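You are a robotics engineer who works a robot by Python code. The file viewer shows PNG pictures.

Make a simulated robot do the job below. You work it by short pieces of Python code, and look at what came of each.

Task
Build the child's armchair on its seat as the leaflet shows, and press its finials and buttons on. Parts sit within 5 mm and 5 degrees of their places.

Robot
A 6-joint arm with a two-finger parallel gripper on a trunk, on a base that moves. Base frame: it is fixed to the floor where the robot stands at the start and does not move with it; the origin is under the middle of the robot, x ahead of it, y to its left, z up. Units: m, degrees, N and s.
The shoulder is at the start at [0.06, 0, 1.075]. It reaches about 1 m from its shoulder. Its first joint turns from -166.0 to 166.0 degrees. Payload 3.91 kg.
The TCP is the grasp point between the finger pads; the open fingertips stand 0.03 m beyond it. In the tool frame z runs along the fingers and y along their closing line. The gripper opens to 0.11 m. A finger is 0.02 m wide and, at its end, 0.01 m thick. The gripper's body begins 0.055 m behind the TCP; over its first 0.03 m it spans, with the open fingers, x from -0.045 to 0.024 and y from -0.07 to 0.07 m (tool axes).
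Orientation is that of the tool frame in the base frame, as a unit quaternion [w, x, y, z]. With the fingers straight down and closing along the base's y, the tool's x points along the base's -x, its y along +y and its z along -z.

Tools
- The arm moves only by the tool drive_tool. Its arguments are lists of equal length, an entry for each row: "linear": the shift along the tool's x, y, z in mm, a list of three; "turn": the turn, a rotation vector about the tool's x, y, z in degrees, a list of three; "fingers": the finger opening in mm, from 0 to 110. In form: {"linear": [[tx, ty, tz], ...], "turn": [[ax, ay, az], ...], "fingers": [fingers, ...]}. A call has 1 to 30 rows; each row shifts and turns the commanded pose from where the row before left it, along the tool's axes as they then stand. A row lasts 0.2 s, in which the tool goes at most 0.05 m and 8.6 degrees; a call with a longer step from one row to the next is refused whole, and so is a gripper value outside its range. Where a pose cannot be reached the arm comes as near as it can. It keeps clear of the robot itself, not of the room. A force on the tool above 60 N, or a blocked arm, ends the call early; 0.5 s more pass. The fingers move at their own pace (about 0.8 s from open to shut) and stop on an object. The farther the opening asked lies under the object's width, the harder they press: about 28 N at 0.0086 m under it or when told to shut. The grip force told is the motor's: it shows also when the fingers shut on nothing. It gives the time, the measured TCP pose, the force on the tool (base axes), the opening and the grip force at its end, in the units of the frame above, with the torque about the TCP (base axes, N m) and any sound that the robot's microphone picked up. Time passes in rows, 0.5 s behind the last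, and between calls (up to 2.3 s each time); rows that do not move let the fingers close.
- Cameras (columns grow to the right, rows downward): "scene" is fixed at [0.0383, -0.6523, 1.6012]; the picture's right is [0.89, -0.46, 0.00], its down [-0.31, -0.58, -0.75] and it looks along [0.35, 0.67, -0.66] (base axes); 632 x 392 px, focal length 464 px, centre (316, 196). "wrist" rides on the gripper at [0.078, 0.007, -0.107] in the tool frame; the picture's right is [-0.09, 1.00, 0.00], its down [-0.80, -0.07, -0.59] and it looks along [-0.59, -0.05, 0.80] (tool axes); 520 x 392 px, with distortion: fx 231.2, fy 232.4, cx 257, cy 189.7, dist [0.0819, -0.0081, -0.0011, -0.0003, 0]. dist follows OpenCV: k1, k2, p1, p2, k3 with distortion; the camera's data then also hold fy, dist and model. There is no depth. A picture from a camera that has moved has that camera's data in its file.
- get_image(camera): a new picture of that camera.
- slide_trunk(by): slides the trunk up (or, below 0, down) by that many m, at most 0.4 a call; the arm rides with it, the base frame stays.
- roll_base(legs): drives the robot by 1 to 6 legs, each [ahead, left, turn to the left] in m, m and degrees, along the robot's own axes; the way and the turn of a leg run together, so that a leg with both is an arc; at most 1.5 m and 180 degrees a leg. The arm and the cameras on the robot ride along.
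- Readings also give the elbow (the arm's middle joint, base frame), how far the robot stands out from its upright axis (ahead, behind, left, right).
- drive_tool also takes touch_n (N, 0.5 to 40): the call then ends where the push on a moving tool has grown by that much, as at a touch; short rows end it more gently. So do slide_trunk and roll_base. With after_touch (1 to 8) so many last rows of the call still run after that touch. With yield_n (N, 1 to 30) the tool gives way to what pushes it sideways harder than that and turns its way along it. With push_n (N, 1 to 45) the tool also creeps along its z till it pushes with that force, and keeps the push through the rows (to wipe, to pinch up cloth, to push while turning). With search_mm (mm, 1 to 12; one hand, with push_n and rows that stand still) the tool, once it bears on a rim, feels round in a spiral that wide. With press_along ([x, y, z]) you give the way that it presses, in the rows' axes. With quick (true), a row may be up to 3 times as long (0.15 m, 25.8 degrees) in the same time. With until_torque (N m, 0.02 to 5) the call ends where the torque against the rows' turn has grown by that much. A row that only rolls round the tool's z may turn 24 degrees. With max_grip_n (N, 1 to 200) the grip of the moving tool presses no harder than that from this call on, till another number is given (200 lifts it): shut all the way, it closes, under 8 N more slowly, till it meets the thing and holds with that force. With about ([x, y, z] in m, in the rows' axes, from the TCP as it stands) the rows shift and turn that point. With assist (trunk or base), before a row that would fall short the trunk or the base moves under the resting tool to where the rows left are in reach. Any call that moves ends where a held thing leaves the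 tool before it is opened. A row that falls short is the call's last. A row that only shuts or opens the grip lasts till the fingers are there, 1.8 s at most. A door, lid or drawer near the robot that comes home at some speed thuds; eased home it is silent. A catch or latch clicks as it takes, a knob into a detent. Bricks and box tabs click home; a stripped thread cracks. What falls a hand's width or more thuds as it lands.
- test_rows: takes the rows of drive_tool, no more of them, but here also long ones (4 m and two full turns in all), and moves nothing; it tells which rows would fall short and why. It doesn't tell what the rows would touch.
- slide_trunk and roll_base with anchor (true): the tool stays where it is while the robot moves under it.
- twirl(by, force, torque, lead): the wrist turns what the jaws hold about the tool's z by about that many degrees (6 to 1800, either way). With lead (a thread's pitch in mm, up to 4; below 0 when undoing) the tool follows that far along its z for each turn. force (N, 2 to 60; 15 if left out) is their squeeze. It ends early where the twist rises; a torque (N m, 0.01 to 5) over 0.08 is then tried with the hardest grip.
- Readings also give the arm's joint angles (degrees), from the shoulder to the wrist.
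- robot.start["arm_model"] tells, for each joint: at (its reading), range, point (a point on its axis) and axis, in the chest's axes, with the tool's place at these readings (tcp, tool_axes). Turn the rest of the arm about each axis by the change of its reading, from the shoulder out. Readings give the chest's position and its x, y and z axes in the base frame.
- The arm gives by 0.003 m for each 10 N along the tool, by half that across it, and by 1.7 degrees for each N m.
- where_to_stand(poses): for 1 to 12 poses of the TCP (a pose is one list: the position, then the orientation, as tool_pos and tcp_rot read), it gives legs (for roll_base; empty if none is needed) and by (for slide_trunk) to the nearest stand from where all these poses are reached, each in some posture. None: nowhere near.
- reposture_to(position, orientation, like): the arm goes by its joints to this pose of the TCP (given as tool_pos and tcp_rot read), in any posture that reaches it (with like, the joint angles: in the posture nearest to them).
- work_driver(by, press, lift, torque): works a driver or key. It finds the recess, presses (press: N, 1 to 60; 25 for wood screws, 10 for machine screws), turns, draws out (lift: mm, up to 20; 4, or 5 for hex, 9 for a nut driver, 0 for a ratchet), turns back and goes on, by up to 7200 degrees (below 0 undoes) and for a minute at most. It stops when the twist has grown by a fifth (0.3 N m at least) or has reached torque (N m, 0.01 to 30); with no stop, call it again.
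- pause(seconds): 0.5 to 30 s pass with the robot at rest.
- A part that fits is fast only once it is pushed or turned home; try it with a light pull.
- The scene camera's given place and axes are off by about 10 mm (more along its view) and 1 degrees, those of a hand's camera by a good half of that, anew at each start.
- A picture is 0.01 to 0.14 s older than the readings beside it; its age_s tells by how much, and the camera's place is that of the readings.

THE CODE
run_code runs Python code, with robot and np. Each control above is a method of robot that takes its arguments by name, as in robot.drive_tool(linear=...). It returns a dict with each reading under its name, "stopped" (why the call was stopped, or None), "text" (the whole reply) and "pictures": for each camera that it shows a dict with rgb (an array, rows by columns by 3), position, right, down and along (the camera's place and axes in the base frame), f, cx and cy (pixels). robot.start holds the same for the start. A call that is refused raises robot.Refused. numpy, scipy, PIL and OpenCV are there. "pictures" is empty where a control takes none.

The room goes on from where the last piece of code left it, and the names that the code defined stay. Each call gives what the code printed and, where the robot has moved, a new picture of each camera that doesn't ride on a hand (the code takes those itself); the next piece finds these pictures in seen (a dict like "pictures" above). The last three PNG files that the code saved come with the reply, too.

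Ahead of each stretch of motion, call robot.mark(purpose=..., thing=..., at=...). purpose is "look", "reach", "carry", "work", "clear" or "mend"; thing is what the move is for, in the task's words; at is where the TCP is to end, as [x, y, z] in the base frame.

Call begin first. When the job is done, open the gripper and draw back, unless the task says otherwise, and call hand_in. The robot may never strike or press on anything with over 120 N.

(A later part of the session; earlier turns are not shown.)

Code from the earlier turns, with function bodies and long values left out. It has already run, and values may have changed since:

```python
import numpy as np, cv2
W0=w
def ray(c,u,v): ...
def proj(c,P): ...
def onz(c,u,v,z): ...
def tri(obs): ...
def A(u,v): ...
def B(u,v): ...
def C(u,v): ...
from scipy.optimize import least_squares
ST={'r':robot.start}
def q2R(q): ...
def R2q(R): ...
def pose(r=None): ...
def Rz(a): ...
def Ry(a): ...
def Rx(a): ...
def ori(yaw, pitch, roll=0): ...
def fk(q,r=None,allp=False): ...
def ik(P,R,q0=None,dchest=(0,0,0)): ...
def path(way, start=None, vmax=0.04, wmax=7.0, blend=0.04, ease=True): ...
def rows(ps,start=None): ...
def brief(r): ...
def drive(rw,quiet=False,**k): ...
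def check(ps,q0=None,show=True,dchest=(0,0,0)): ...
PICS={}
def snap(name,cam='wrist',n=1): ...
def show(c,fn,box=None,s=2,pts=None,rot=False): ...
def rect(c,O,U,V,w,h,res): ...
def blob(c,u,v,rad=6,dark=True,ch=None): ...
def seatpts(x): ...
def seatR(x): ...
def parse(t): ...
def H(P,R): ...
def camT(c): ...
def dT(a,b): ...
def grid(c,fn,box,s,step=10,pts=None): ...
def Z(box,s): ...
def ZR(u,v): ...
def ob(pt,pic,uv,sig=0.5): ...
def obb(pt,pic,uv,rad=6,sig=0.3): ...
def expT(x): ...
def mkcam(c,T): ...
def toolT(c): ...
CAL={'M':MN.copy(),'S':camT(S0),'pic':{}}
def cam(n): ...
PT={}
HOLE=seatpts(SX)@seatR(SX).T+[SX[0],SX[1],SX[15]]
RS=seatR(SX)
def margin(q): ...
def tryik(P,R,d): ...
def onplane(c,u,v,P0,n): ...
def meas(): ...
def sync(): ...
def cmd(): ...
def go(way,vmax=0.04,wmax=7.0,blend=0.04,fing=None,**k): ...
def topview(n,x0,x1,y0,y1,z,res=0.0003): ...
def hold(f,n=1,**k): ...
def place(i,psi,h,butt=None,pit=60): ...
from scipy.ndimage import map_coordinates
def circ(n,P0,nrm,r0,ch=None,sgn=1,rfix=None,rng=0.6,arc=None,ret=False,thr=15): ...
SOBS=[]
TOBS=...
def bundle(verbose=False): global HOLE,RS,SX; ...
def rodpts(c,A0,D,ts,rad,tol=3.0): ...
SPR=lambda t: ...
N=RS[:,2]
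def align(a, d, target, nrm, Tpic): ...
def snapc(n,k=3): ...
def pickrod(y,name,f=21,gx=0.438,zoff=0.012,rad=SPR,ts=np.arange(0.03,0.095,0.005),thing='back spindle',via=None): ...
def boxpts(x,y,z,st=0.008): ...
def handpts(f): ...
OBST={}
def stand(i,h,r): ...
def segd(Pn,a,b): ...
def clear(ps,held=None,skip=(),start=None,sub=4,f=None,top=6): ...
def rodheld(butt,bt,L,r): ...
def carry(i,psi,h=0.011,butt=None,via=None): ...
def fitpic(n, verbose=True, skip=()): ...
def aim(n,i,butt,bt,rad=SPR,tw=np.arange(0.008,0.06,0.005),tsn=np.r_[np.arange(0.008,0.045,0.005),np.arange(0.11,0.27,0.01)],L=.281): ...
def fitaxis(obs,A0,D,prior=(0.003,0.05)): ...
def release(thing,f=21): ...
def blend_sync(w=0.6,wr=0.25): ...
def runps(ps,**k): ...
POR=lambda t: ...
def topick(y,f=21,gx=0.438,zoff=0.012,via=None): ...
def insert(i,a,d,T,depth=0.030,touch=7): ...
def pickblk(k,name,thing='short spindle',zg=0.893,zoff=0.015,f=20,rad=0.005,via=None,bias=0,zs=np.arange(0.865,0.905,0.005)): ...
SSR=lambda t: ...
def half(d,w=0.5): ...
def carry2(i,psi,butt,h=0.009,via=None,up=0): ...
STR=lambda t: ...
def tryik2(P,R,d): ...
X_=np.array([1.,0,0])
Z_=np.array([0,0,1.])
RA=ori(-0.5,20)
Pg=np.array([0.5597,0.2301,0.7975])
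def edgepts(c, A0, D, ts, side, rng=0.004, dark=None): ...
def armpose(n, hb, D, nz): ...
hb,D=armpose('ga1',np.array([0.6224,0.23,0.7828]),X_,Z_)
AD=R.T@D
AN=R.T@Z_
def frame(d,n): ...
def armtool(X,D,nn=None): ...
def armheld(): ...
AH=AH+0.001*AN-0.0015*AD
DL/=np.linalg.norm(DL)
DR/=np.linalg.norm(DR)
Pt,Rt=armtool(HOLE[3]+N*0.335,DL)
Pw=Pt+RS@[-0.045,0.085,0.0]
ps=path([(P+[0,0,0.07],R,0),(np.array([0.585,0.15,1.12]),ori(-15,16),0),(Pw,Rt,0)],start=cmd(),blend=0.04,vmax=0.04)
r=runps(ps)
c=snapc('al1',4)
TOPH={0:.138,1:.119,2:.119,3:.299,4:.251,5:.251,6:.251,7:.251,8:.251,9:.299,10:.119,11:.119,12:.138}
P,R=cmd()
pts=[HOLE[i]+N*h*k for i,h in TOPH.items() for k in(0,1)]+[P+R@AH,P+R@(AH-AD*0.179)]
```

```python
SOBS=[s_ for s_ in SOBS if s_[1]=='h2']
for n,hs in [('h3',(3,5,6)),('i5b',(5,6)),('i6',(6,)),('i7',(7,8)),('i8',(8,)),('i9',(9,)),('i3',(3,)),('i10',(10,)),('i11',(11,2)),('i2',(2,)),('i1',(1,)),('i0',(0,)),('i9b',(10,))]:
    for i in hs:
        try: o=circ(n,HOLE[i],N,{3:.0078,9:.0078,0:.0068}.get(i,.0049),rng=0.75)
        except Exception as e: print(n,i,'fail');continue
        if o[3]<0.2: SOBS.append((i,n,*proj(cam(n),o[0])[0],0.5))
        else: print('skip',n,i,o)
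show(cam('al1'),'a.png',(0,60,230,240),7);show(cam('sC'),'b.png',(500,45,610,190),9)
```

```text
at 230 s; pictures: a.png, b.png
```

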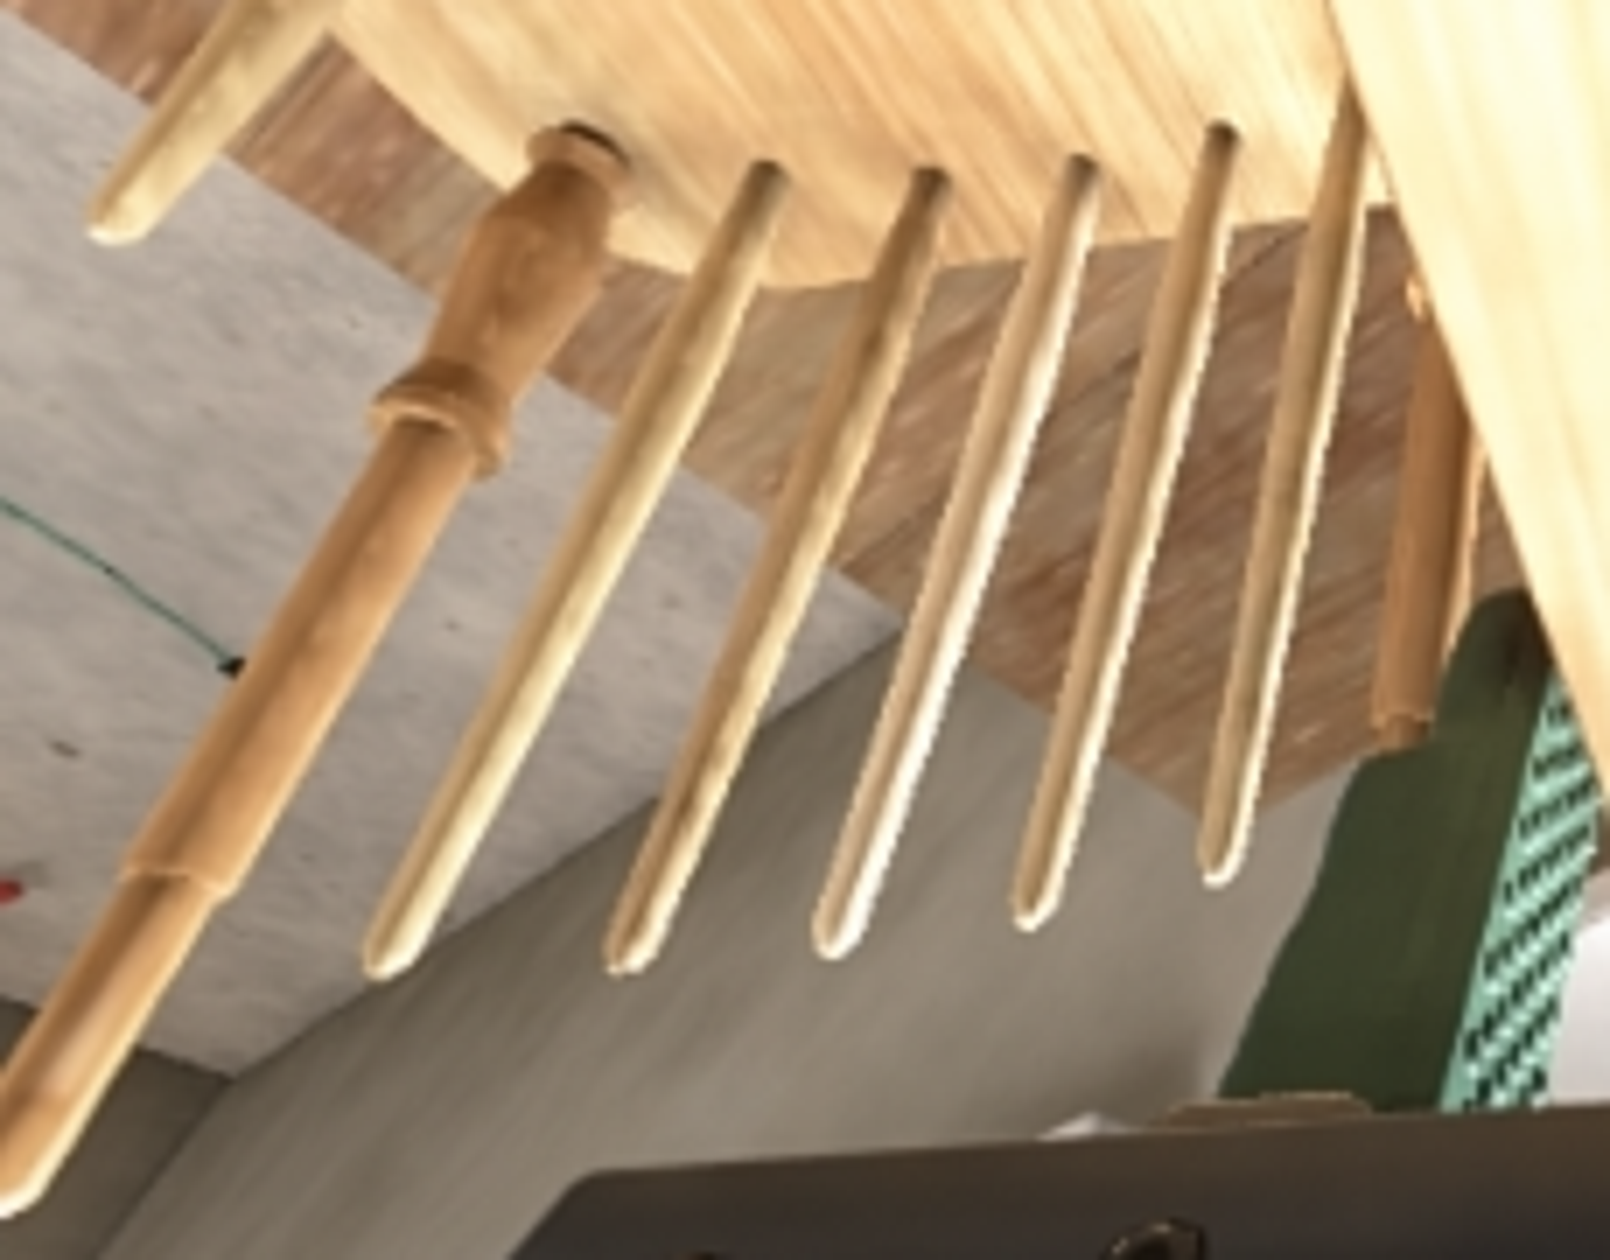

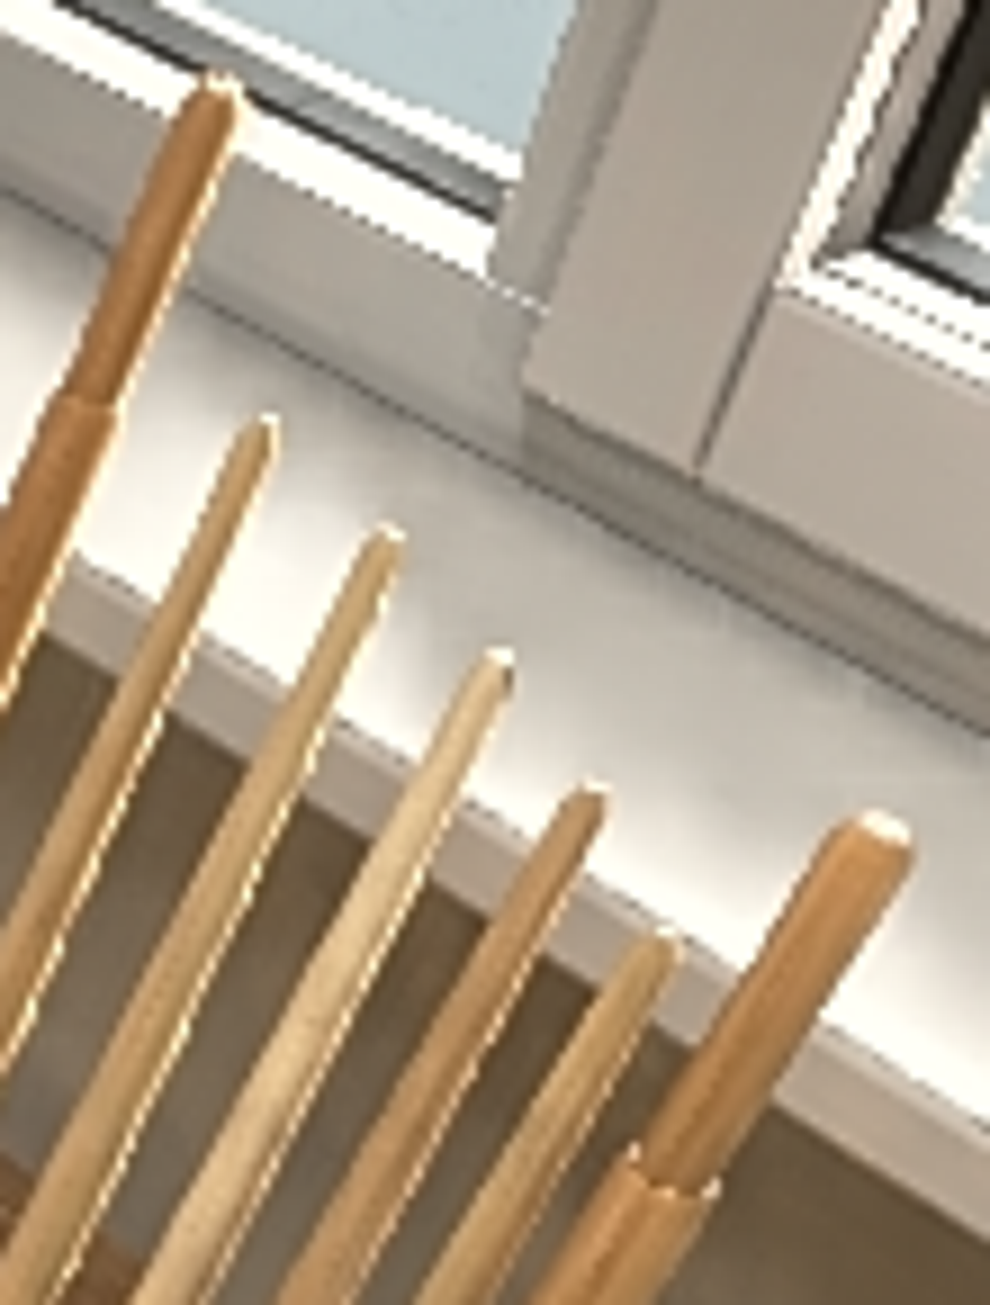

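```python
za=Z((0,60),7);zb=Z((500,45),9);zc=Z((360,40),5);zd=Z((340,0),5)
for n,a_,b_ in [('t4',(1216,880),(268,420)),('t5',(1030,924),(390,531)),('t6',(832,953),(500,656)),('t7',(622,970),(596,788)),('t8',(380,974),(668,934)),('t9',(8,1208),(885,826)),('sh9',(178,885),(674,1172)),('sh3',(1408,728),(92,400))]:
    ob(n,'al1',za(*a_),0.5);ob(n,'sC',zb(*b_),0.5)
ob('t10','al1',za(103,236),0.5);ob('t10','sC',zc(717,960),0.6);ob('c9','al1',za(437,440),0.6);ob('c9','sC',zc(887,980),0.6)
for i,q in[(5,(1220,138)),(6,(1078,172)),(7,(928,183)),(8,(765,177))]: SOBS.append((i,'al1',*za(*q),0.6))
bh=blob(PICS['al1s'],*zd(737,68),rad=6);fh=blob(PICS['al1s'],*zd(238,22),rad=5);print(bh,fh)
TOBS+=[('al1',tuple(AH),bh[0],bh[1],0.7),('al1',tuple(AH-AD*0.179),fh[0],fh[1],0.9)]
import io,contextlib
HOLD=HOLE.copy()
bundle();N=RS[:,2];print(((HOLE-HOLD)*1000).round(1))
for n,i in[('t4',4),('t5',5),('t6',6),('t7',7),('t8',8),('t9',9),('sh9',9),('c9',9),('sh3',3),('t10',10)]: print(n,(RS.T@(PT[n]-HOLE[i])*1000).round(1))
```

```text
(np.float64(486.693489987438), np.float64(14.339909849996301), np.float64(13.075362318840575)) (np.float64(387.41615968282184), np.float64(4.696835053660537), np.float64(13.608372093023254))
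mount [ 0.0748  0.0072 -0.1127] [-0.1474  0.2706 -0.1662]
scene [-0.0005 -0.0075  0.0165] [-0.7028 -0.7281  0.4985] sd [0.0018 0.0023 0.0013] rms 0.44511408792166024
seat [  0.6277  -0.2224 -24.879    5.8821   0.0053   0.1398   0.1249   0.1795   0.0228   0.3329   0.6667   0.042    0.0839   0.0203   0.0125   0.9399] 
 sd [0.0005 0.0003 0.0774 0.1307 0.0746 0.0003 0.0002 0.0004 0.0002 0.0008 0.0009 0.0001 0.0002 0.0002 0.0002 0.0005]
(5, 'h2', array([ 0.0465, -0.0363]))
(4, 'h2', array([-0.054 , -0.0496]))
(6, 'h2', array([-0.0834, -0.0901]))
(3, 'h3', array([0.1931, 0.0037]))
(5, 'h3', array([0.1347, 0.047 ]))
(6, 'h3', array([-0.3626, -0.035 ]))
(5, 'i5b', array([0.3697, 0.0524]))
(6, 'i5b', array([-0.2584, -0.0144]))
(6, 'i6', array([-0.0409, -0.0022]))
(7, 'i7', array([0.2533, 0.1472]))
(8, 'i7', array([ 0.0559, -0.0403]))
(8, 'i8', array([-0.0877, -0.0865]))
(9, 'i9', array([-0.0976,  0.0611]))
(3, 'i3', array([-0.0131, -0.1482]))
(10, 'i10', array([-0.1022, -0.1057]))
(11, 'i11', array([-0.0412,  0.1004]))
(2, 'i11', array([ 0.1487, -0.0633]))
(2, 'i2', array([-0.2673, -0.183 ]))
(1, 'i1', array([0.0259, 0.0302]))
(0, 'i0', array([-0.0518,  0.0314]))
(10, 'i9b', array([0.0272, 0.0198]))
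(5, 'al1', array([0.0829, 0.2951]))
(6, 'al1', array([ 0.2476, -0.1035]))
(7, 'al1', array([0.2358, 0.1174]))
(8, 'al1', array([0.1102, 0.1014]))
('tool', 'h2', array([-0.8155,  0.903 ]))
('tool', 'h2', array([-0.7061,  0.52  ]))
('tool', 'h1', array([-0.6769,  0.6319]))
('tool', 'h1', array([-0.9345,  0.0682]))
('tool', 'al1', array([-0.4724, -0.7235]))
('tool', 'al1', array([ 0.4793, -0.992 ]))
[[ 0.7  0.7  0.1]
 [ 0.9  0.5  0. ]
 [ 1.2  0.1 -0.1]
 [ 1.4 -0.1 -0.2]
 [ 1.3 -0.2 -0.2]
 [ 1.1 -0.4 -0.2]
 [ 1.  -0.5 -0.2]
 [ 0.8 -0.6 -0.2]
 [ 0.6 -0.7 -0.1]
 [ 0.5 -0.8 -0.1]
 [ 0.2 -0.5 -0. ]
 [-0.1 -0.2  0.1]
 [-0.4  0.1  0.2]]
t4 [  4.9   0.3 251.6]
t5 [  4.1   1.1 251.7]
t6 [  4.1   0.9 251.4]
t7 [  5.    1.1 251.2]
t8 [  5.3   0.4 251. ]
t9 [ 11.3   3.8 297.6]
sh9 [  7.8   1.4 232.4]
c9 [  4.4   0.6 107.3]
sh3 [  3.9   0.  232.2]
t10 [  2.4   1.2 119.1]
at 230 s; pictures: none, as the robot has not moved
```

```python
DL=HOLE[3]-HOLE[0];DL/=np.linalg.norm(DL);DR=HOLE[9]-HOLE[12];DR/=np.linalg.norm(DR)
T=CAL['pic']['al1'];P,R=T[:3,3],T[:3,:3];F=R@frame(AD,AN);Q=P+R@AH+F@[-0.09,-0.02,0]
print(proj(cam('al1s'),[Q,Q-N*0.018,Q-N*0.021]),zd(470,66),zd(470,112))
print(dT(T,ST['cmd']));ST['cmd']=T.copy()
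TOP3=HOLE[3]+RS@[0.005,0,0.298];AT=0.02
Pt,Rt=armtool(TOP3+N*(AT+0.008),DL)
ps=path([(Pt+N*0.008+RS@[-0.004,0.015,0],Rt,0),(Pt,Rt,0)],start=cmd(),vmax=0.028,blend=0.012)
r=runps(ps);blend_sync();c=snapc('al2',3);snap('al2s','scene',n=6)
P,R=cmd();pts=[P+R@AH,P+R@(AH-AN*AT),P+R@(AH-AD*0.179),TOP3,TOP3-N*0.066]
show(c,'a.png',(100,0,420,240),3,pts=pts);show(cam('al2s'),'b.png',(400,0,560,110),8,pts=pts)
```

```text
[[438.6819  12.6827]
 [436.0485  22.7803]
 [435.6169  24.4352]] (433.6, 12.8) (433.6, 22.0)
(array([-0.38,  0.07, -0.67]), array([-0.12, -0.07, -0.15]))
t 231.5 P [ 0.6643 -0.097   1.2868] z [ 0.203 -0.127 -0.971] y [ 0.492  0.87  -0.011] F [-0.2, -0.2, -0.8] T [-0.01, -0.05, 0.0] w 0.0384 27.6 q [-10.9, 33.7, 0.0, 53.4, -9.4, 82.7, 40.6]  
   > joints allow a turn about the tool's z of: [130.0, -210.0]
   > stops so far: 1, the hardest at 92 N
   meas-target [ 1.18 -2.09  1.89] [0.04 0.26 0.12]
at 232 s; pictures: scene, a.png, b.png
```

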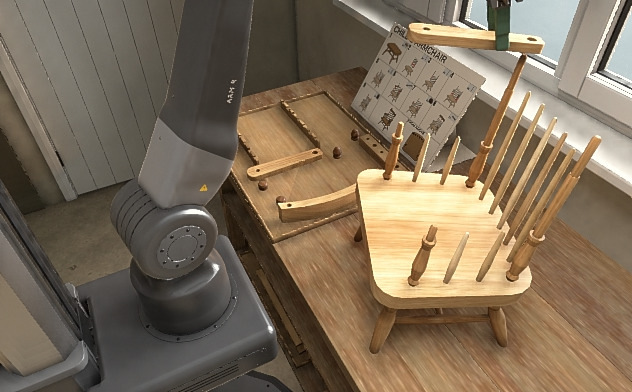

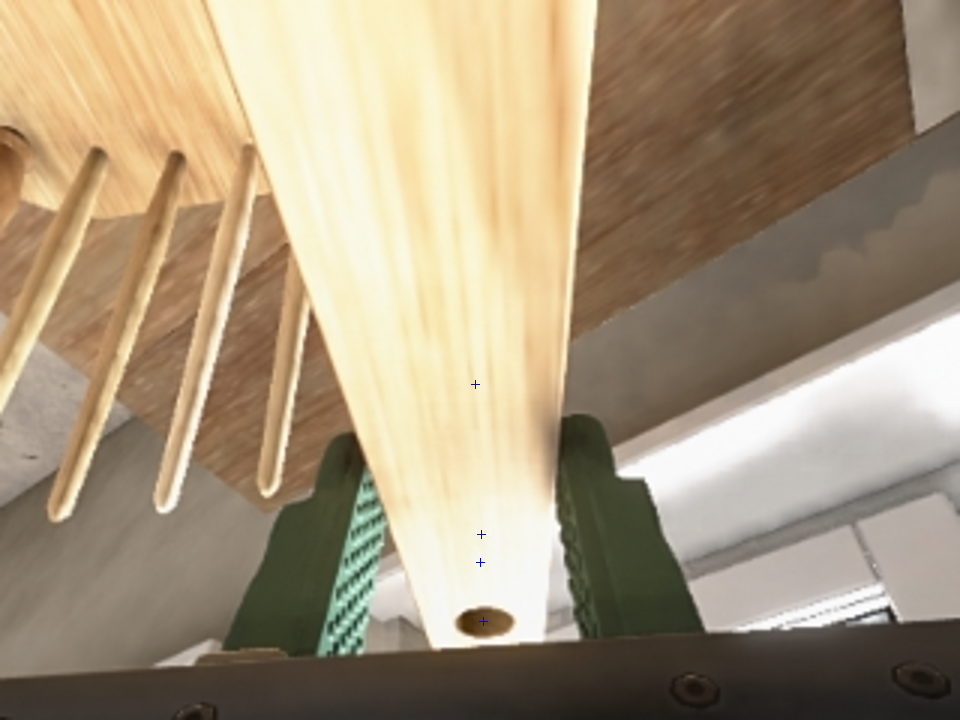

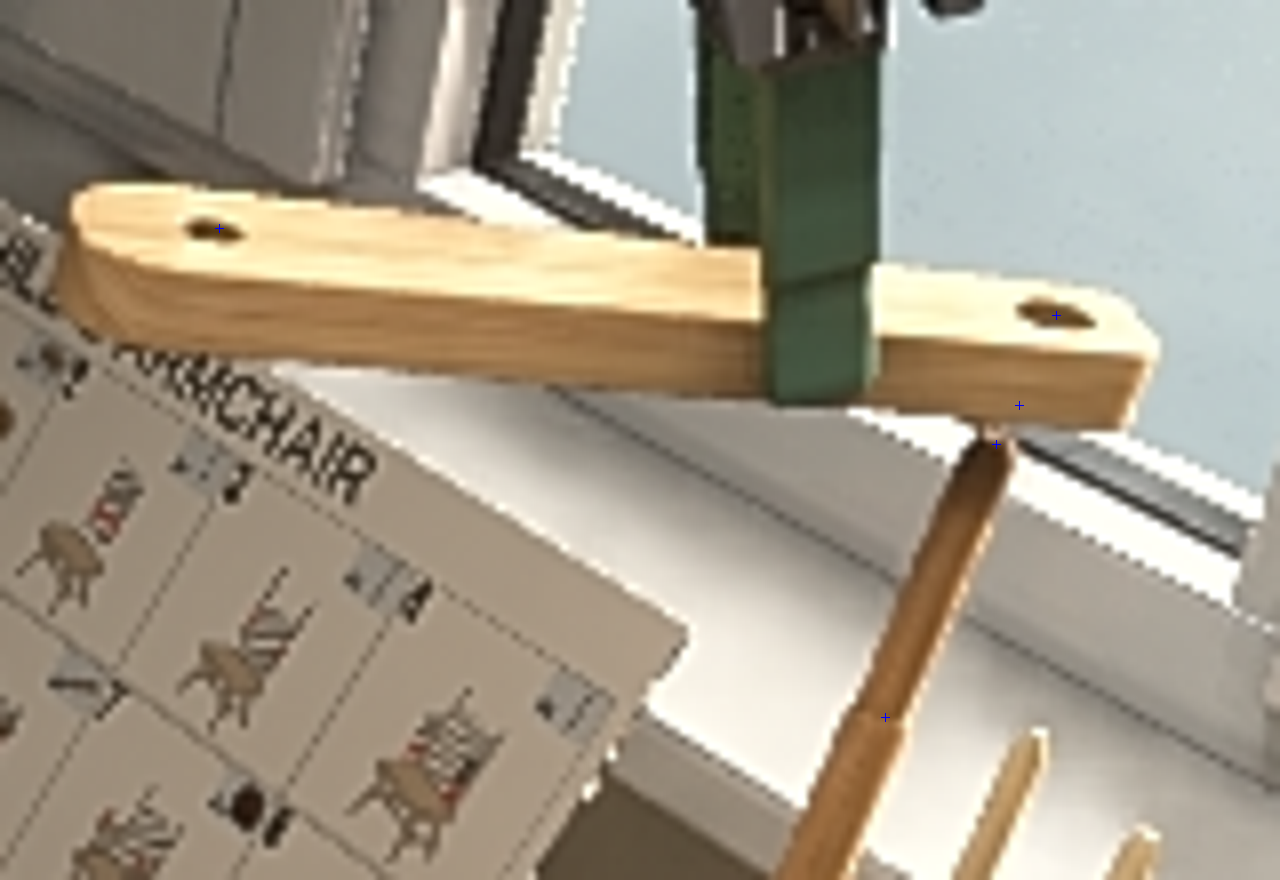

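```python
AT=0.018
def fitpose(n,obs,tool=(),sp=.0012):
    T0=CAL['pic'][n];cs=cam('S0')
    def f(x):
        T=T0@expT(x);cc=mkcam(W0,T@CAL['M'])
        return np.r_[x[:3]/sp,x[3:]/np.radians(.15),np.ravel([(proj(cc,X)[0]-uv)/sg for X,uv,sg in obs]),np.ravel([(proj(cs,T[:3,:3]@X+T[:3,3])[0]-uv)/sg for X,uv,sg in tool])]
    s=least_squares(f,np.zeros(6),x_scale=.001,loss='soft_l1');T=T0@expT(s.x);CAL['pic'][n]=T
    print('shift',*dT(T,T0),'res',s.fun[6:].round(1));return T
z3=Z((100,0),3);z8=Z((400,0),8);c=cam('al2')
print(proj(c,[PT['t%d'%i] for i in(4,5,6,7,8)]),z3(268,493),z3(164,510),z3(58,517));print(proj(c,HOLE[4:10]),z3(249,150),z3(177,158),z3(99,154))
bh=blob(PICS['al2s'],*z8(1056,315),rad=7);fh=blob(PICS['al2s'],*z8(215,230),rad=6)
T=fitpose('al2',[(PT['t5'],z3(268,493),.5),(PT['t6'],z3(164,510),.5),(PT['t7'],z3(58,517),.5),(HOLE[6],z3(249,150),.6),(HOLE[7],z3(177,158),.6),(HOLE[8],z3(99,154),.6)],[(AH,bh[:2],.5),(AH-AD*.1798,fh[:2],.6)])
Xh=T[:3,:3]@AH+T[:3,3];print('hole top - post top',RS.T@(Xh-TOP3)*1000,'normal',np.degrees(RS.T@T[:3,:3]@AN)[:2],'yaw',np.degrees(np.cross(DL,T[:3,:3]@AD)@N))
```

```text
[[223.208  154.2752]
 [189.4992 163.1086]
 [154.8736 168.688 ]
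 [118.9793 171.8232]
 [ 78.0666 171.9111]] (189.0, 164.0) (154.33333333333334, 169.66666666666666) (119.0, 172.0)
[[229.2151  33.6972]
 [206.0203  43.7258]
 [182.566   49.6584]
 [158.0848  51.9851]
 [131.6975  50.7447]
 [102.8209  46.0793]] (182.66666666666669, 49.666666666666664) (158.66666666666666, 52.333333333333336) (132.66666666666666, 51.0)
shift [ 0.12  0.45 -0.81] [-0.1   0.11 -0.01] res [ 0.6 -0.6  0.7 -0.9 -0.4  0.6  0.3  0.7 -0.5  0.1 -1.1  0.2  0.3 -1.9 -0.4  6.9]
hole top - post top [ 1.0153 -0.4228 28.3107] normal [0.1241 0.1547] yaw -0.0015997618149807737
at 232 s; pictures: none, as the robot has not moved
```

```python
ST['cmd']=T.copy()
def armps(i,D,hs,xs,ys=None):
    return [(*armtool(HOLE[i]+RS@[x/1000,(0 if ys is None else y)/1000,h/1000+AT],D),0) for h,x,y in zip(hs,xs,ys if ys is not None else xs)]
hs=np.r_[303,297,290,275,260,245,236,230,222,205,185,165,147]
ps=armps(3,DL,hs,np.interp(hs,[140,222,232,298],[1.6,3.8,3.9,5.0]))
r=runps(ps,touch_n=5)
def armstate(i,D):
    T=meas();X=T[:3,:3]@AH+T[:3,3];print('underside at',(RS.T@(X-HOLE[i])*1000-[0,0,AT*1000]).round(1))
armstate(3,DL);c=snapc('al3',3);snap('al3s','scene',n=6)
P,R=cmd();pts=[P+R@AH,P+R@(AH-AD*0.1798)]
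show(c,'a.png',(100,0,420,240),3,pts=pts);u,v=proj(cam('al3s'),pts[0])[0].astype(int);show(cam('al3s'),'b.png',(u-130,v-50,u+30,v+60),8,pts=pts)
```

```text
t 238.4 P [ 0.6449 -0.0852  1.1282] z [ 0.202 -0.129 -0.971] y [ 0.492  0.87  -0.013] F [-1.0, -0.5, -1.3] T [-0.04, -0.02, 0.02] w 0.0384 28.3 q [-12.3, 37.2, 0.0, 74.5, -11.2, 58.7, 46.6]  
   > joints allow a turn about the tool's z of: [120.0, -220.0]
   > stops so far: 1, the hardest at 92 N
   meas-target [-0.5   0.5   2.55] [-0.01  0.28  0.13]
underside at [  0.8   0.3 149.2]
at 238 s; pictures: scene, a.png, b.png
```

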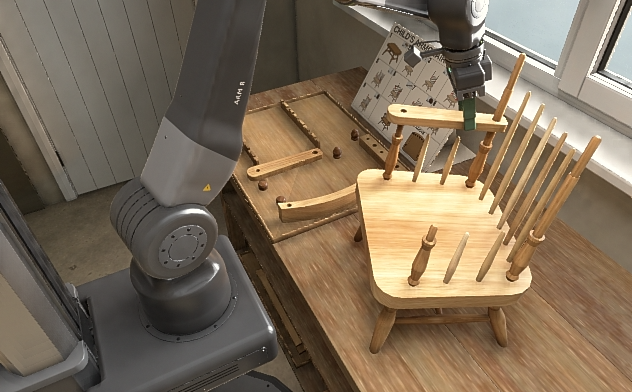

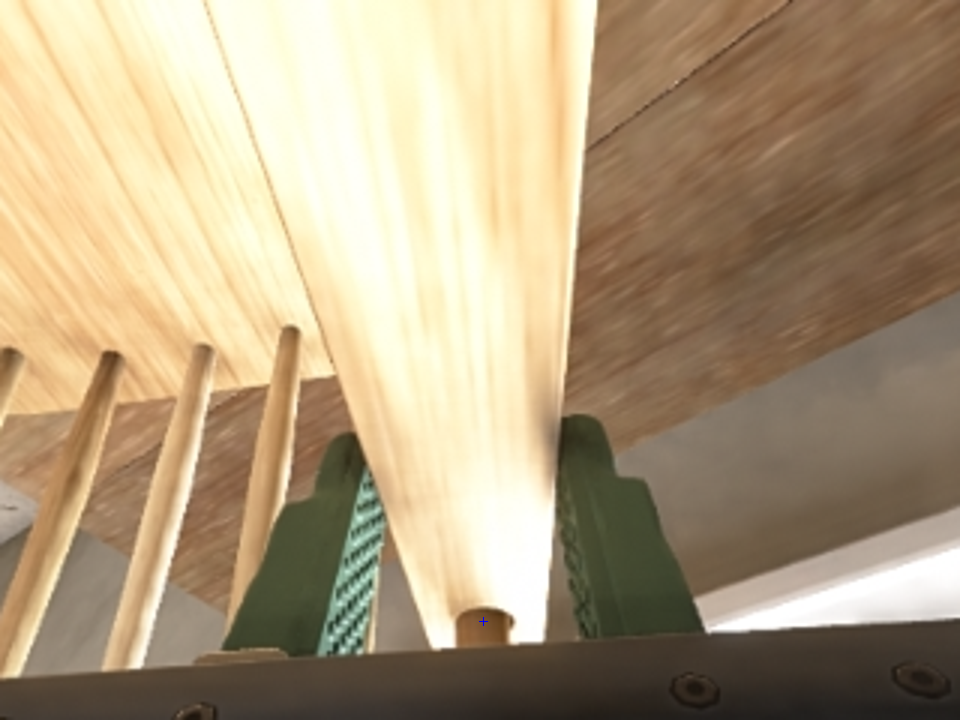

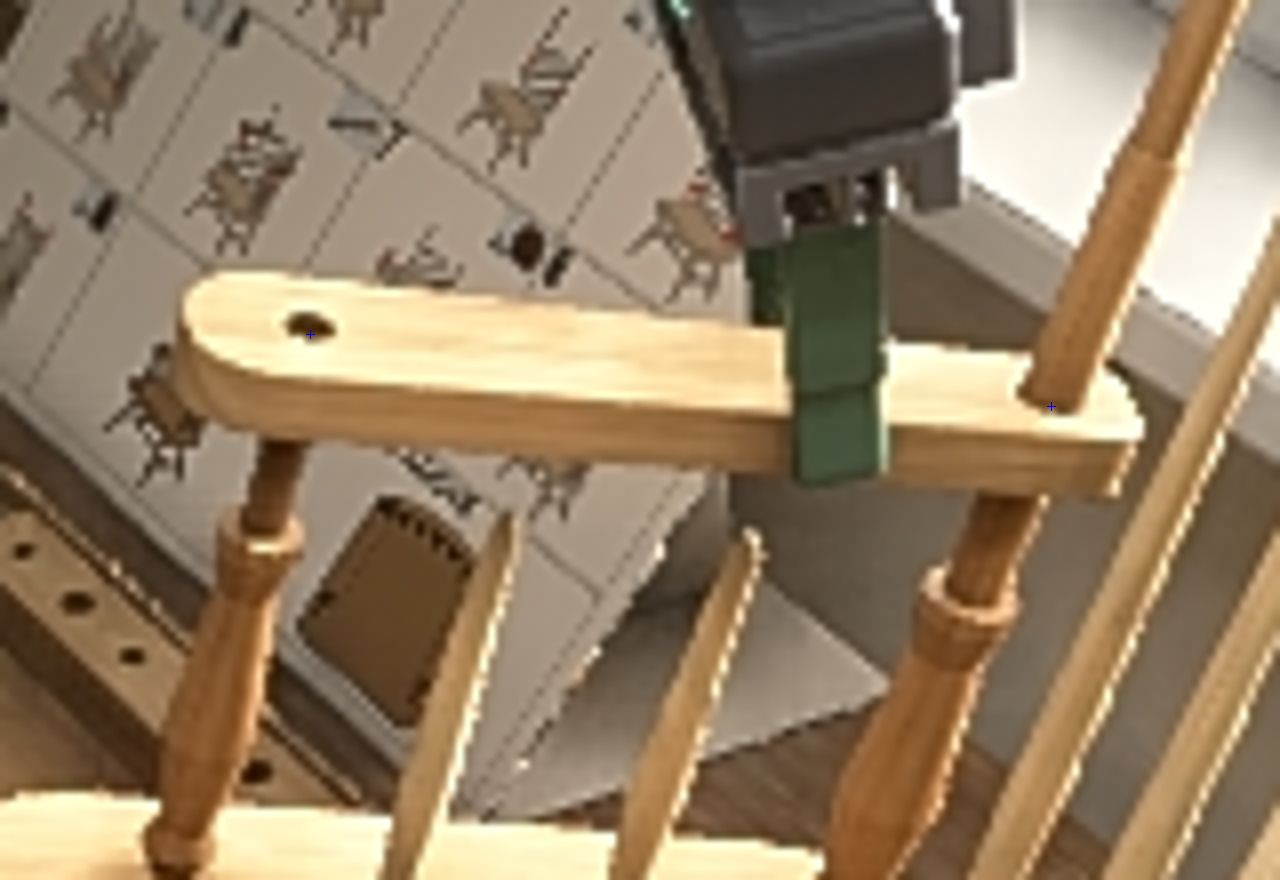

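```python
hs=np.r_[143,139,135,130,124,120,116,112,108,104,101]
r=runps(armps(3,DL,hs,np.full(len(hs),1.8)),touch_n=7)
armstate(3,DL);blend_sync();snap('al4s','scene',n=6)
P,R=cmd();pts=[P+R@AH,P+R@(AH-AD*0.1798)]
u,v=proj(cam('al4s'),pts[0])[0].astype(int);show(cam('al4s'),'b.png',(u-130,v-50,u+30,v+60),8,pts=pts)
```

```text
t 241.2 P [ 0.6406 -0.0828  1.0897] z [ 0.202 -0.129 -0.971] y [ 0.491  0.871 -0.013] F [-0.7, 0.1, -0.3] T [-0.01, -0.04, 0.03] w 0.0384 27.5 q [-12.6, 39.4, 0.0, 78.1, -12.1, 53.1, 48.4] STOP stopped in row 11: the force on the tool changed by as much as was asked; the commanded pose now lies on the row's line, as far along as the tool got
   > joints allow a turn about the tool's z of: [120.0, -220.0]
   > stops so far: 1, the hardest at 92 N
   > stopped in row 11: the force on the tool changed by as much as was asked; the commanded pose now lies on the row's line, as far along as the tool got
   meas-target [0.16 1.84 8.64] [-0.01  0.29  0.19]
underside at [  0.2   1.9 109.3]
at 241 s; pictures: scene, b.png
```

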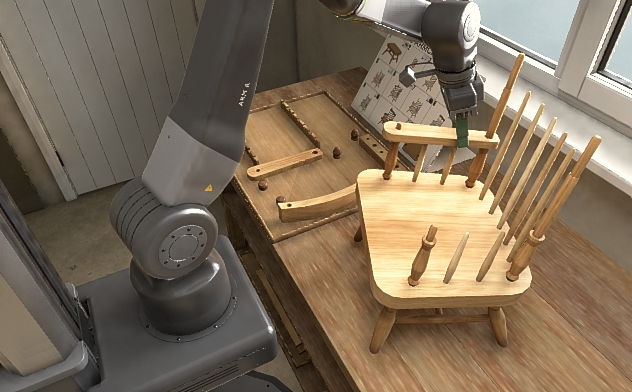

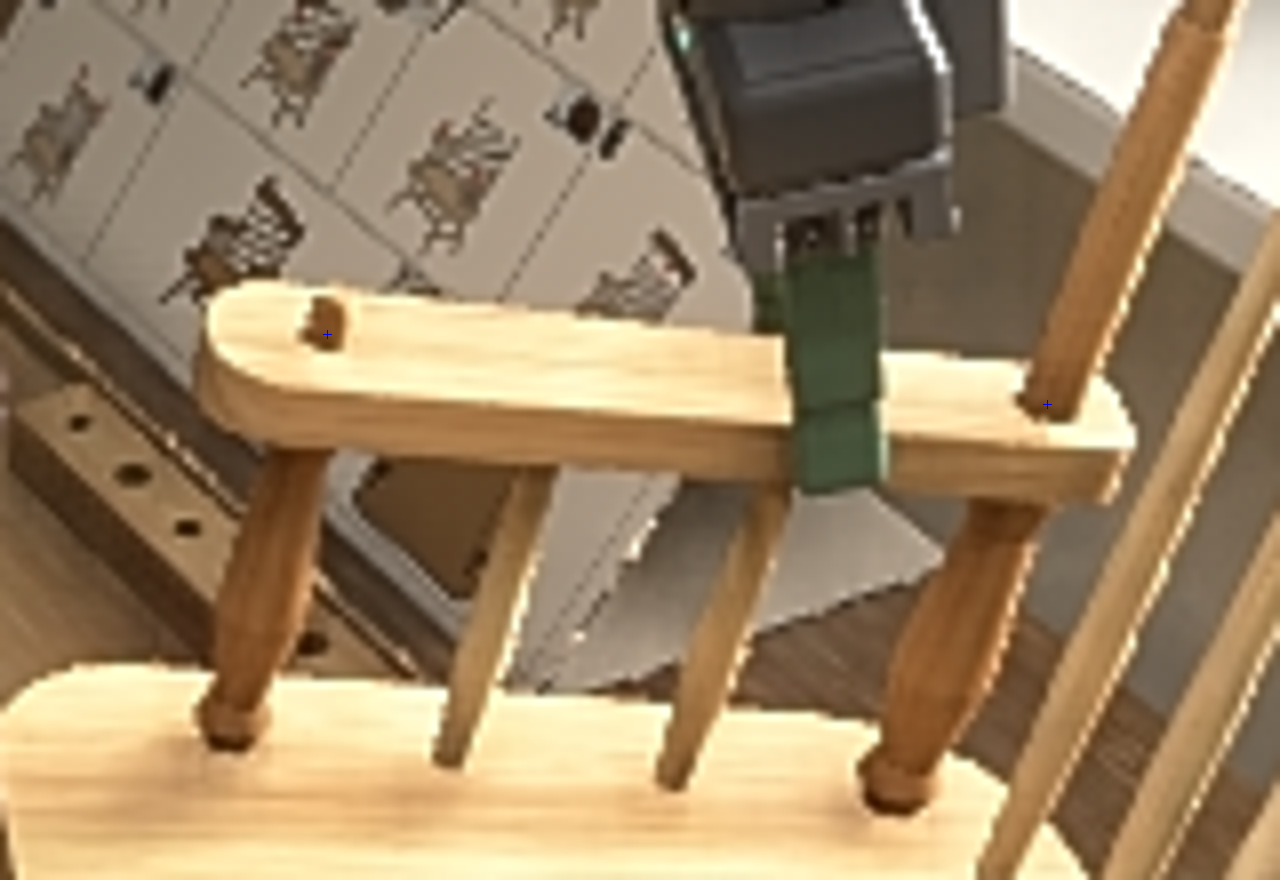

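```python
release('arm rest',52);blend_sync()
def armobst(name,i,D):
    S=np.cross(N,D)
    for k,sg in enumerate((-1,1)): OBST[name+str(k)]=(HOLE[i]+N*.116+D*.008+S*sg*.009,HOLE[i]+N*.116-D*.198+S*sg*.014,.011)
P,R=cmd();RA=ori(-0.75,20);Pg=np.array([0.4765,0.3468,0.8008])
way=[(P-R[:,2]*0.085,R,52),(np.array([0.56,0.12,1.12]),ori(-15,17),52),(Pg-0.11*RA[:,2]+[0.01,-0.02,0],RA,52),(Pg-0.045*RA[:,2],RA,52)]
armobst('armL',3,DL)
ps=path(way,start=cmd(),blend=0.035,vmax=0.045);clear(ps[1:],start=ps[0][:2]);print(check(ps,show=False)[:,3:6].round().T)
robot.mark(purpose='reach',thing='arm rest',at=Pg.tolist())
r=runps(ps);blend_sync();c=snapc('ga2',4)
hb,D=armpose('ga2',np.array([0.5385,0.3458,0.7832]),X_,Z_)
show(c,'a.png',(100,0,420,240),3,pts=[hb,hb-D*.05,hb-D*.1])
```

```text
t 241.9 P [ 0.6407 -0.0823  1.0899] z [ 0.205 -0.12  -0.971] y [ 0.493  0.87  -0.003] F [0.4, 0.1, 0.2] T [0.02, 0.03, -0.03] w 0.0522 0.0 q [-12.5, 39.3, 0.0, 78.1, -11.7, 52.9, 48.2]  
   > mean force: [-0.01, 0.08, -0.13]
   > joints allow a turn about the tool's z of: [120.0, -220.0]
   > stops so far: 1, the hardest at 92 N
clear: finger-armL0 17@0, finger-armL1 20@0, finger-h2 34@0, finger-h0 36@3, body-h3 48@0, finger-tray 51@15
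[[-12. -12. -12. -13. -14. -15. -16. -18. -20. -22. -25. -27. -30. -33. -36. -38. -39.]
 [ 55.  60.  61.  59.  57.  55.  53.  51.  47.  43.  40.  37.  34.  32.  31.  29.  29.]
 [ 49.  48.  49.  52.  54.  57.  60.  63.  67.  71.  75.  79.  83.  87.  91.  93.  94.]]
t 246.3 P [0.4615 0.3452 0.8404] z [ 0.347 -0.004 -0.938] y [0.012 1.    0.   ] F [-0.2, 0.6, 0.5] T [0.0, 0.01, 0.0] w 0.0522 0.0 q [-59.2, 66.2, 0.0, 81.2, -40.1, 27.7, 94.7]  
   > joints allow a turn about the tool's z of: [80.0, -260.0]
   > stops so far: 1, the hardest at 92 N
   meas-target [ 1.   -1.94 -2.16] [ 0.01 -0.25  0.12]
  edge [ 0.0173 -0.0485] 0.13 22
  edge [-0.0172  0.015 ] 0.05 22
  hole [0.5403 0.3483 0.7832] 8.45 60 centre off 0.05 yaw -0.96
at 246 s; pictures: scene, a.png
```

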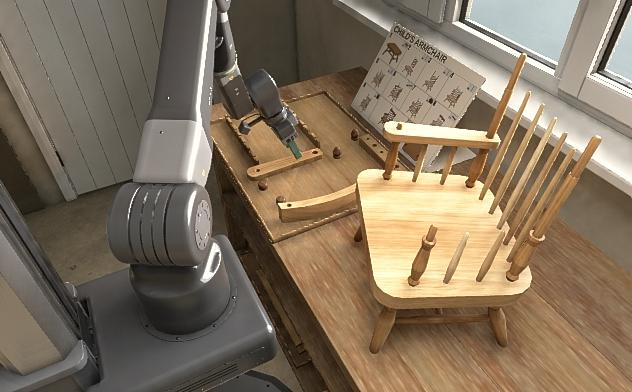

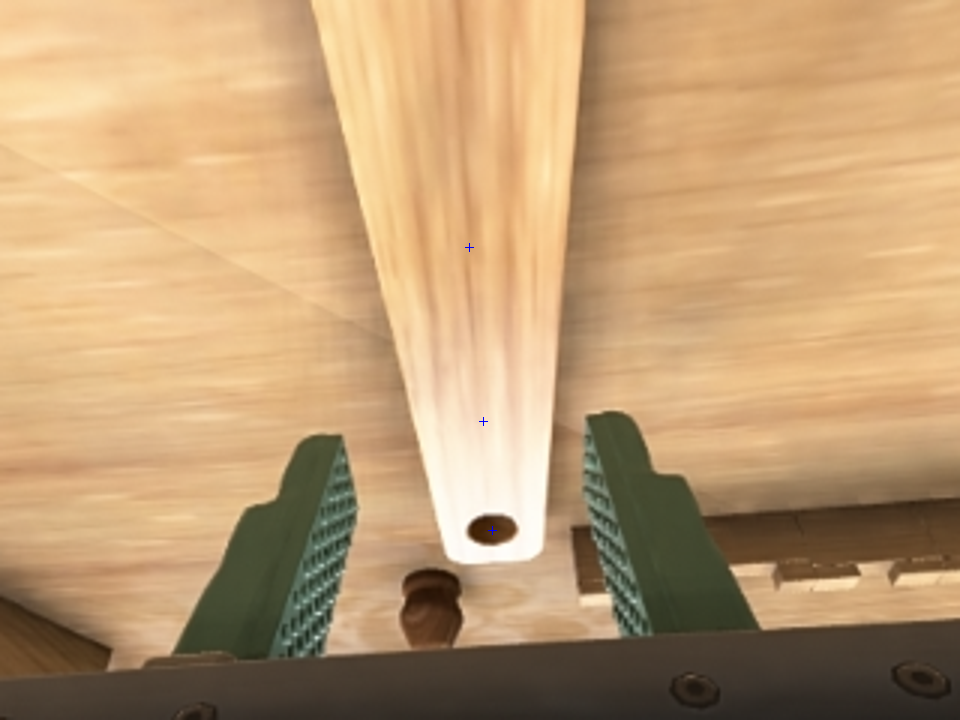

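```python
RA=ori(-0.9,20);Pg=hb-D*0.063;Pg[2]=0.8012
r=runps([(Pg-h*RA[:,2],RA,52) for h in(0.03,0.018,0.008,0.0)],touch_n=5)
r=hold(0);blend_sync();c=snapc('ga3',4)
hb,D=armpose('ga3',hb,X_,Z_)
P,R=cmd();AH1=AH.copy();AH=R.T@(hb-P);AD=R.T@D;AN=R.T@Z_;print(AH,AD,AN,AH1,proj(c,hb))
show(c,'a.png',(100,0,420,240),3,pts=[hb,hb-D*.05,hb-D*.1])
```

```text
t 248.4 P [0.4789 0.3498 0.8014] z [ 0.347 -0.006 -0.938] y [ 0.013  1.    -0.002] F [-0.7, -0.4, -0.1] T [0.06, 0.0, 0.02] w 0.0522 0.1 q [-57.9, 71.6, 0.0, 77.0, -41.7, 26.4, 95.3]  
   > joints allow a turn about the tool's z of: [80.0, -260.0]
   > stops so far: 1, the hardest at 92 N
   meas-target [ 0.88 -0.13 -0.1 ] [-0.08 -0.24  0.28]
t 249.6 P [0.479  0.3503 0.8017] z [ 0.344 -0.009 -0.939] y [ 0.017  1.    -0.003] F [0.0, 0.5, 0.0] T [0.06, -0.12, 0.03] w 0.0383 28.3 q [-58.0, 71.7, 0.0, 76.7, -40.9, 26.9, 94.9]  
   > mean force: [-0.19, 0.0, 0.03]
   > joints allow a turn about the tool's z of: [80.0, -260.0]
   > stops so far: 1, the hardest at 92 N
  edge [ 0.0172 -0.0391] 0.07 22
  edge [-0.0171  0.0253] 0.05 22
  hole [0.5398 0.3491 0.7832] 8.53 60 centre off 0.02 yaw -0.4
[-0.0521  0.0003  0.0385] [-0.9395  0.0089  0.3424] [-0.3424 -0.0008 -0.9395] [-0.0536 -0.0003  0.0361] [[261.0304 203.2209]]
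at 250 s; pictures: scene, a.png
```

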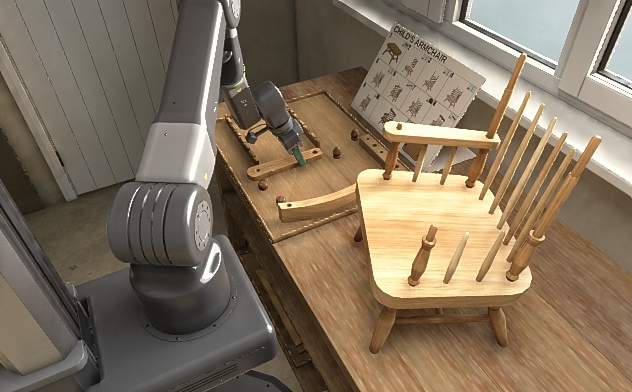

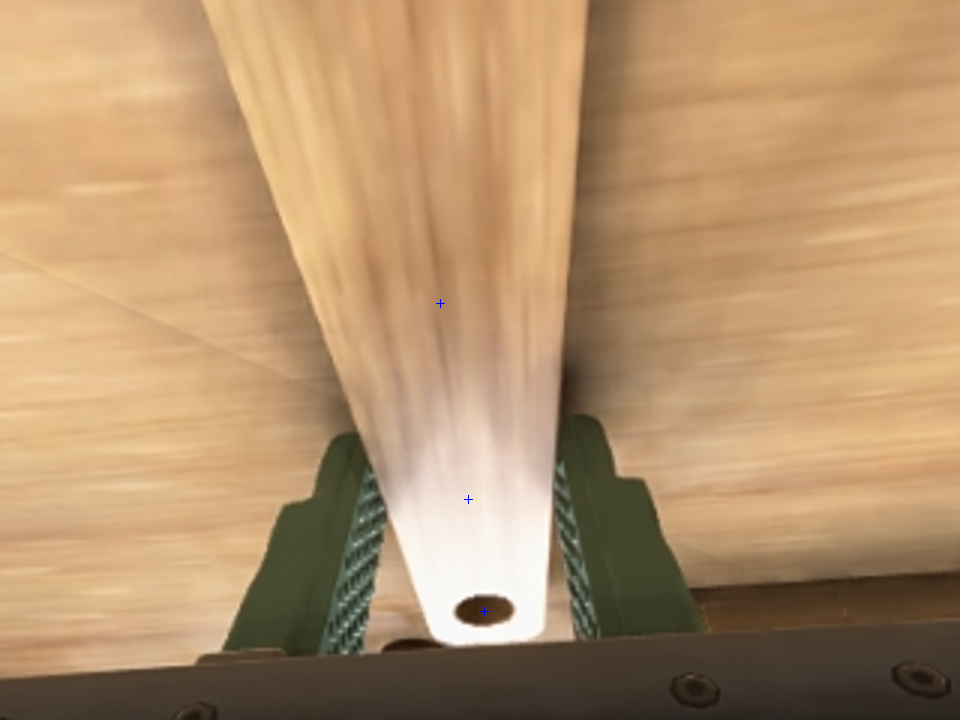

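```python
TOP9=HOLE[9]+RS@[0.0103,0.0023,0.298]
OBST['h9']=(HOLE[9].copy(),TOP9-N*0.008,.008)
Pt,Rt=armtool(TOP9+N*(AT+0.011),DR);P,R=cmd()
ps=path([(P+[0,0,0.07],R,0),(np.array([0.48,0.17,1.15]),ori(-8,17),0),(np.array([0.52,-0.15,1.30]),ori(-17,15),0),(Pt+N*0.015+RS@[-0.01,0.02,0],Rt,0),(Pt,Rt,0)],start=cmd(),blend=0.04,vmax=0.042)
res=clear(ps,armheld(),f=39);print(check(ps,show=False)[:,2:6].round().T)
assert min(v[0] for k,v in res.items() if k[1]!='tray')>0.008
robot.mark(purpose='carry',thing='arm rest',at=armtool(HOLE[9]+N*0.126,DR)[0].tolist())
r=runps(ps);blend_sync();c=snapc('ar1',4);snap('ar1s','scene',n=6)
P,R=cmd();hb,D=armpose('ar1',P+R@AH,R@AD,R@AN);print(R.T@(hb-P),R.T@D)
pts=[P+R@AH,P+R@(AH-AN*AT),P+R@(AH-AD*0.1798),TOP9,PT['sh9']]
show(c,'a.png',(100,0,520,240),3,pts=pts+[PT['t%d'%i] for i in range(4,9)]+list(HOLE));show(cam('ar1s'),'b.png',(440,60,632,200),7,pts=pts)
```

```text
clear: held-tray 8@0, held-h9 9@23, finger-tray 15@0, finger-h9 48@23, held-h8 51@23, held-h7 67@22
[[ 77.  79.  81.  84.  86.  88.  90.  90.  90.  90.  90.  91.  91.  91.  89.  88.  85.  82.  79.  76.  73.  69.  66.  66.]
 [-38. -35. -32. -30. -28. -25. -23. -21. -19. -17. -16. -15. -14. -12. -11. -10.  -8.  -7.  -6.  -4.  -3.  -2.  -1.  -1.]
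 [ 28.  31.  33.  34.  37.  39.  42.  46.  50.  54.  56.  58.  60.  62.  64.  67.  69.  72.  74.  75.  76.  77.  77.  76.]
 [ 92.  89.  86.  83.  80.  77.  74.  70.  67.  64.  60.  56.  52.  48.  43.  38.  33.  28.  23.  18.  14.  10.   6.   4.]]
t 255.6 P [ 0.559  -0.3316  1.2892] z [ 0.236 -0.08  -0.969] y [0.354 0.935 0.009] F [0.4, -0.1, -1.6] T [-0.05, -0.04, -0.05] w 0.0383 28.3 q [16.5, 24.0, 0.0, 65.8, -0.5, 75.8, 4.1]  
   > joints allow a turn about the tool's z of: [160.0, -170.0]
   > stops so far: 1, the hardest at 92 N
   meas-target [-0.22 -0.07 -0.49] [ 0.1  -0.2   0.01]
  edge [ 0.0171 -0.0327] 0.09 22
  edge [-0.0172  0.032 ] 0.09 22
  hole [ 0.6158 -0.3517  1.2639] 8.44 60 centre off -0.08 yaw -0.02
[-0.052   0.0006  0.0385] [-0.9395  0.0086  0.3424]
at 256 s; pictures: scene, a.png, b.png
```

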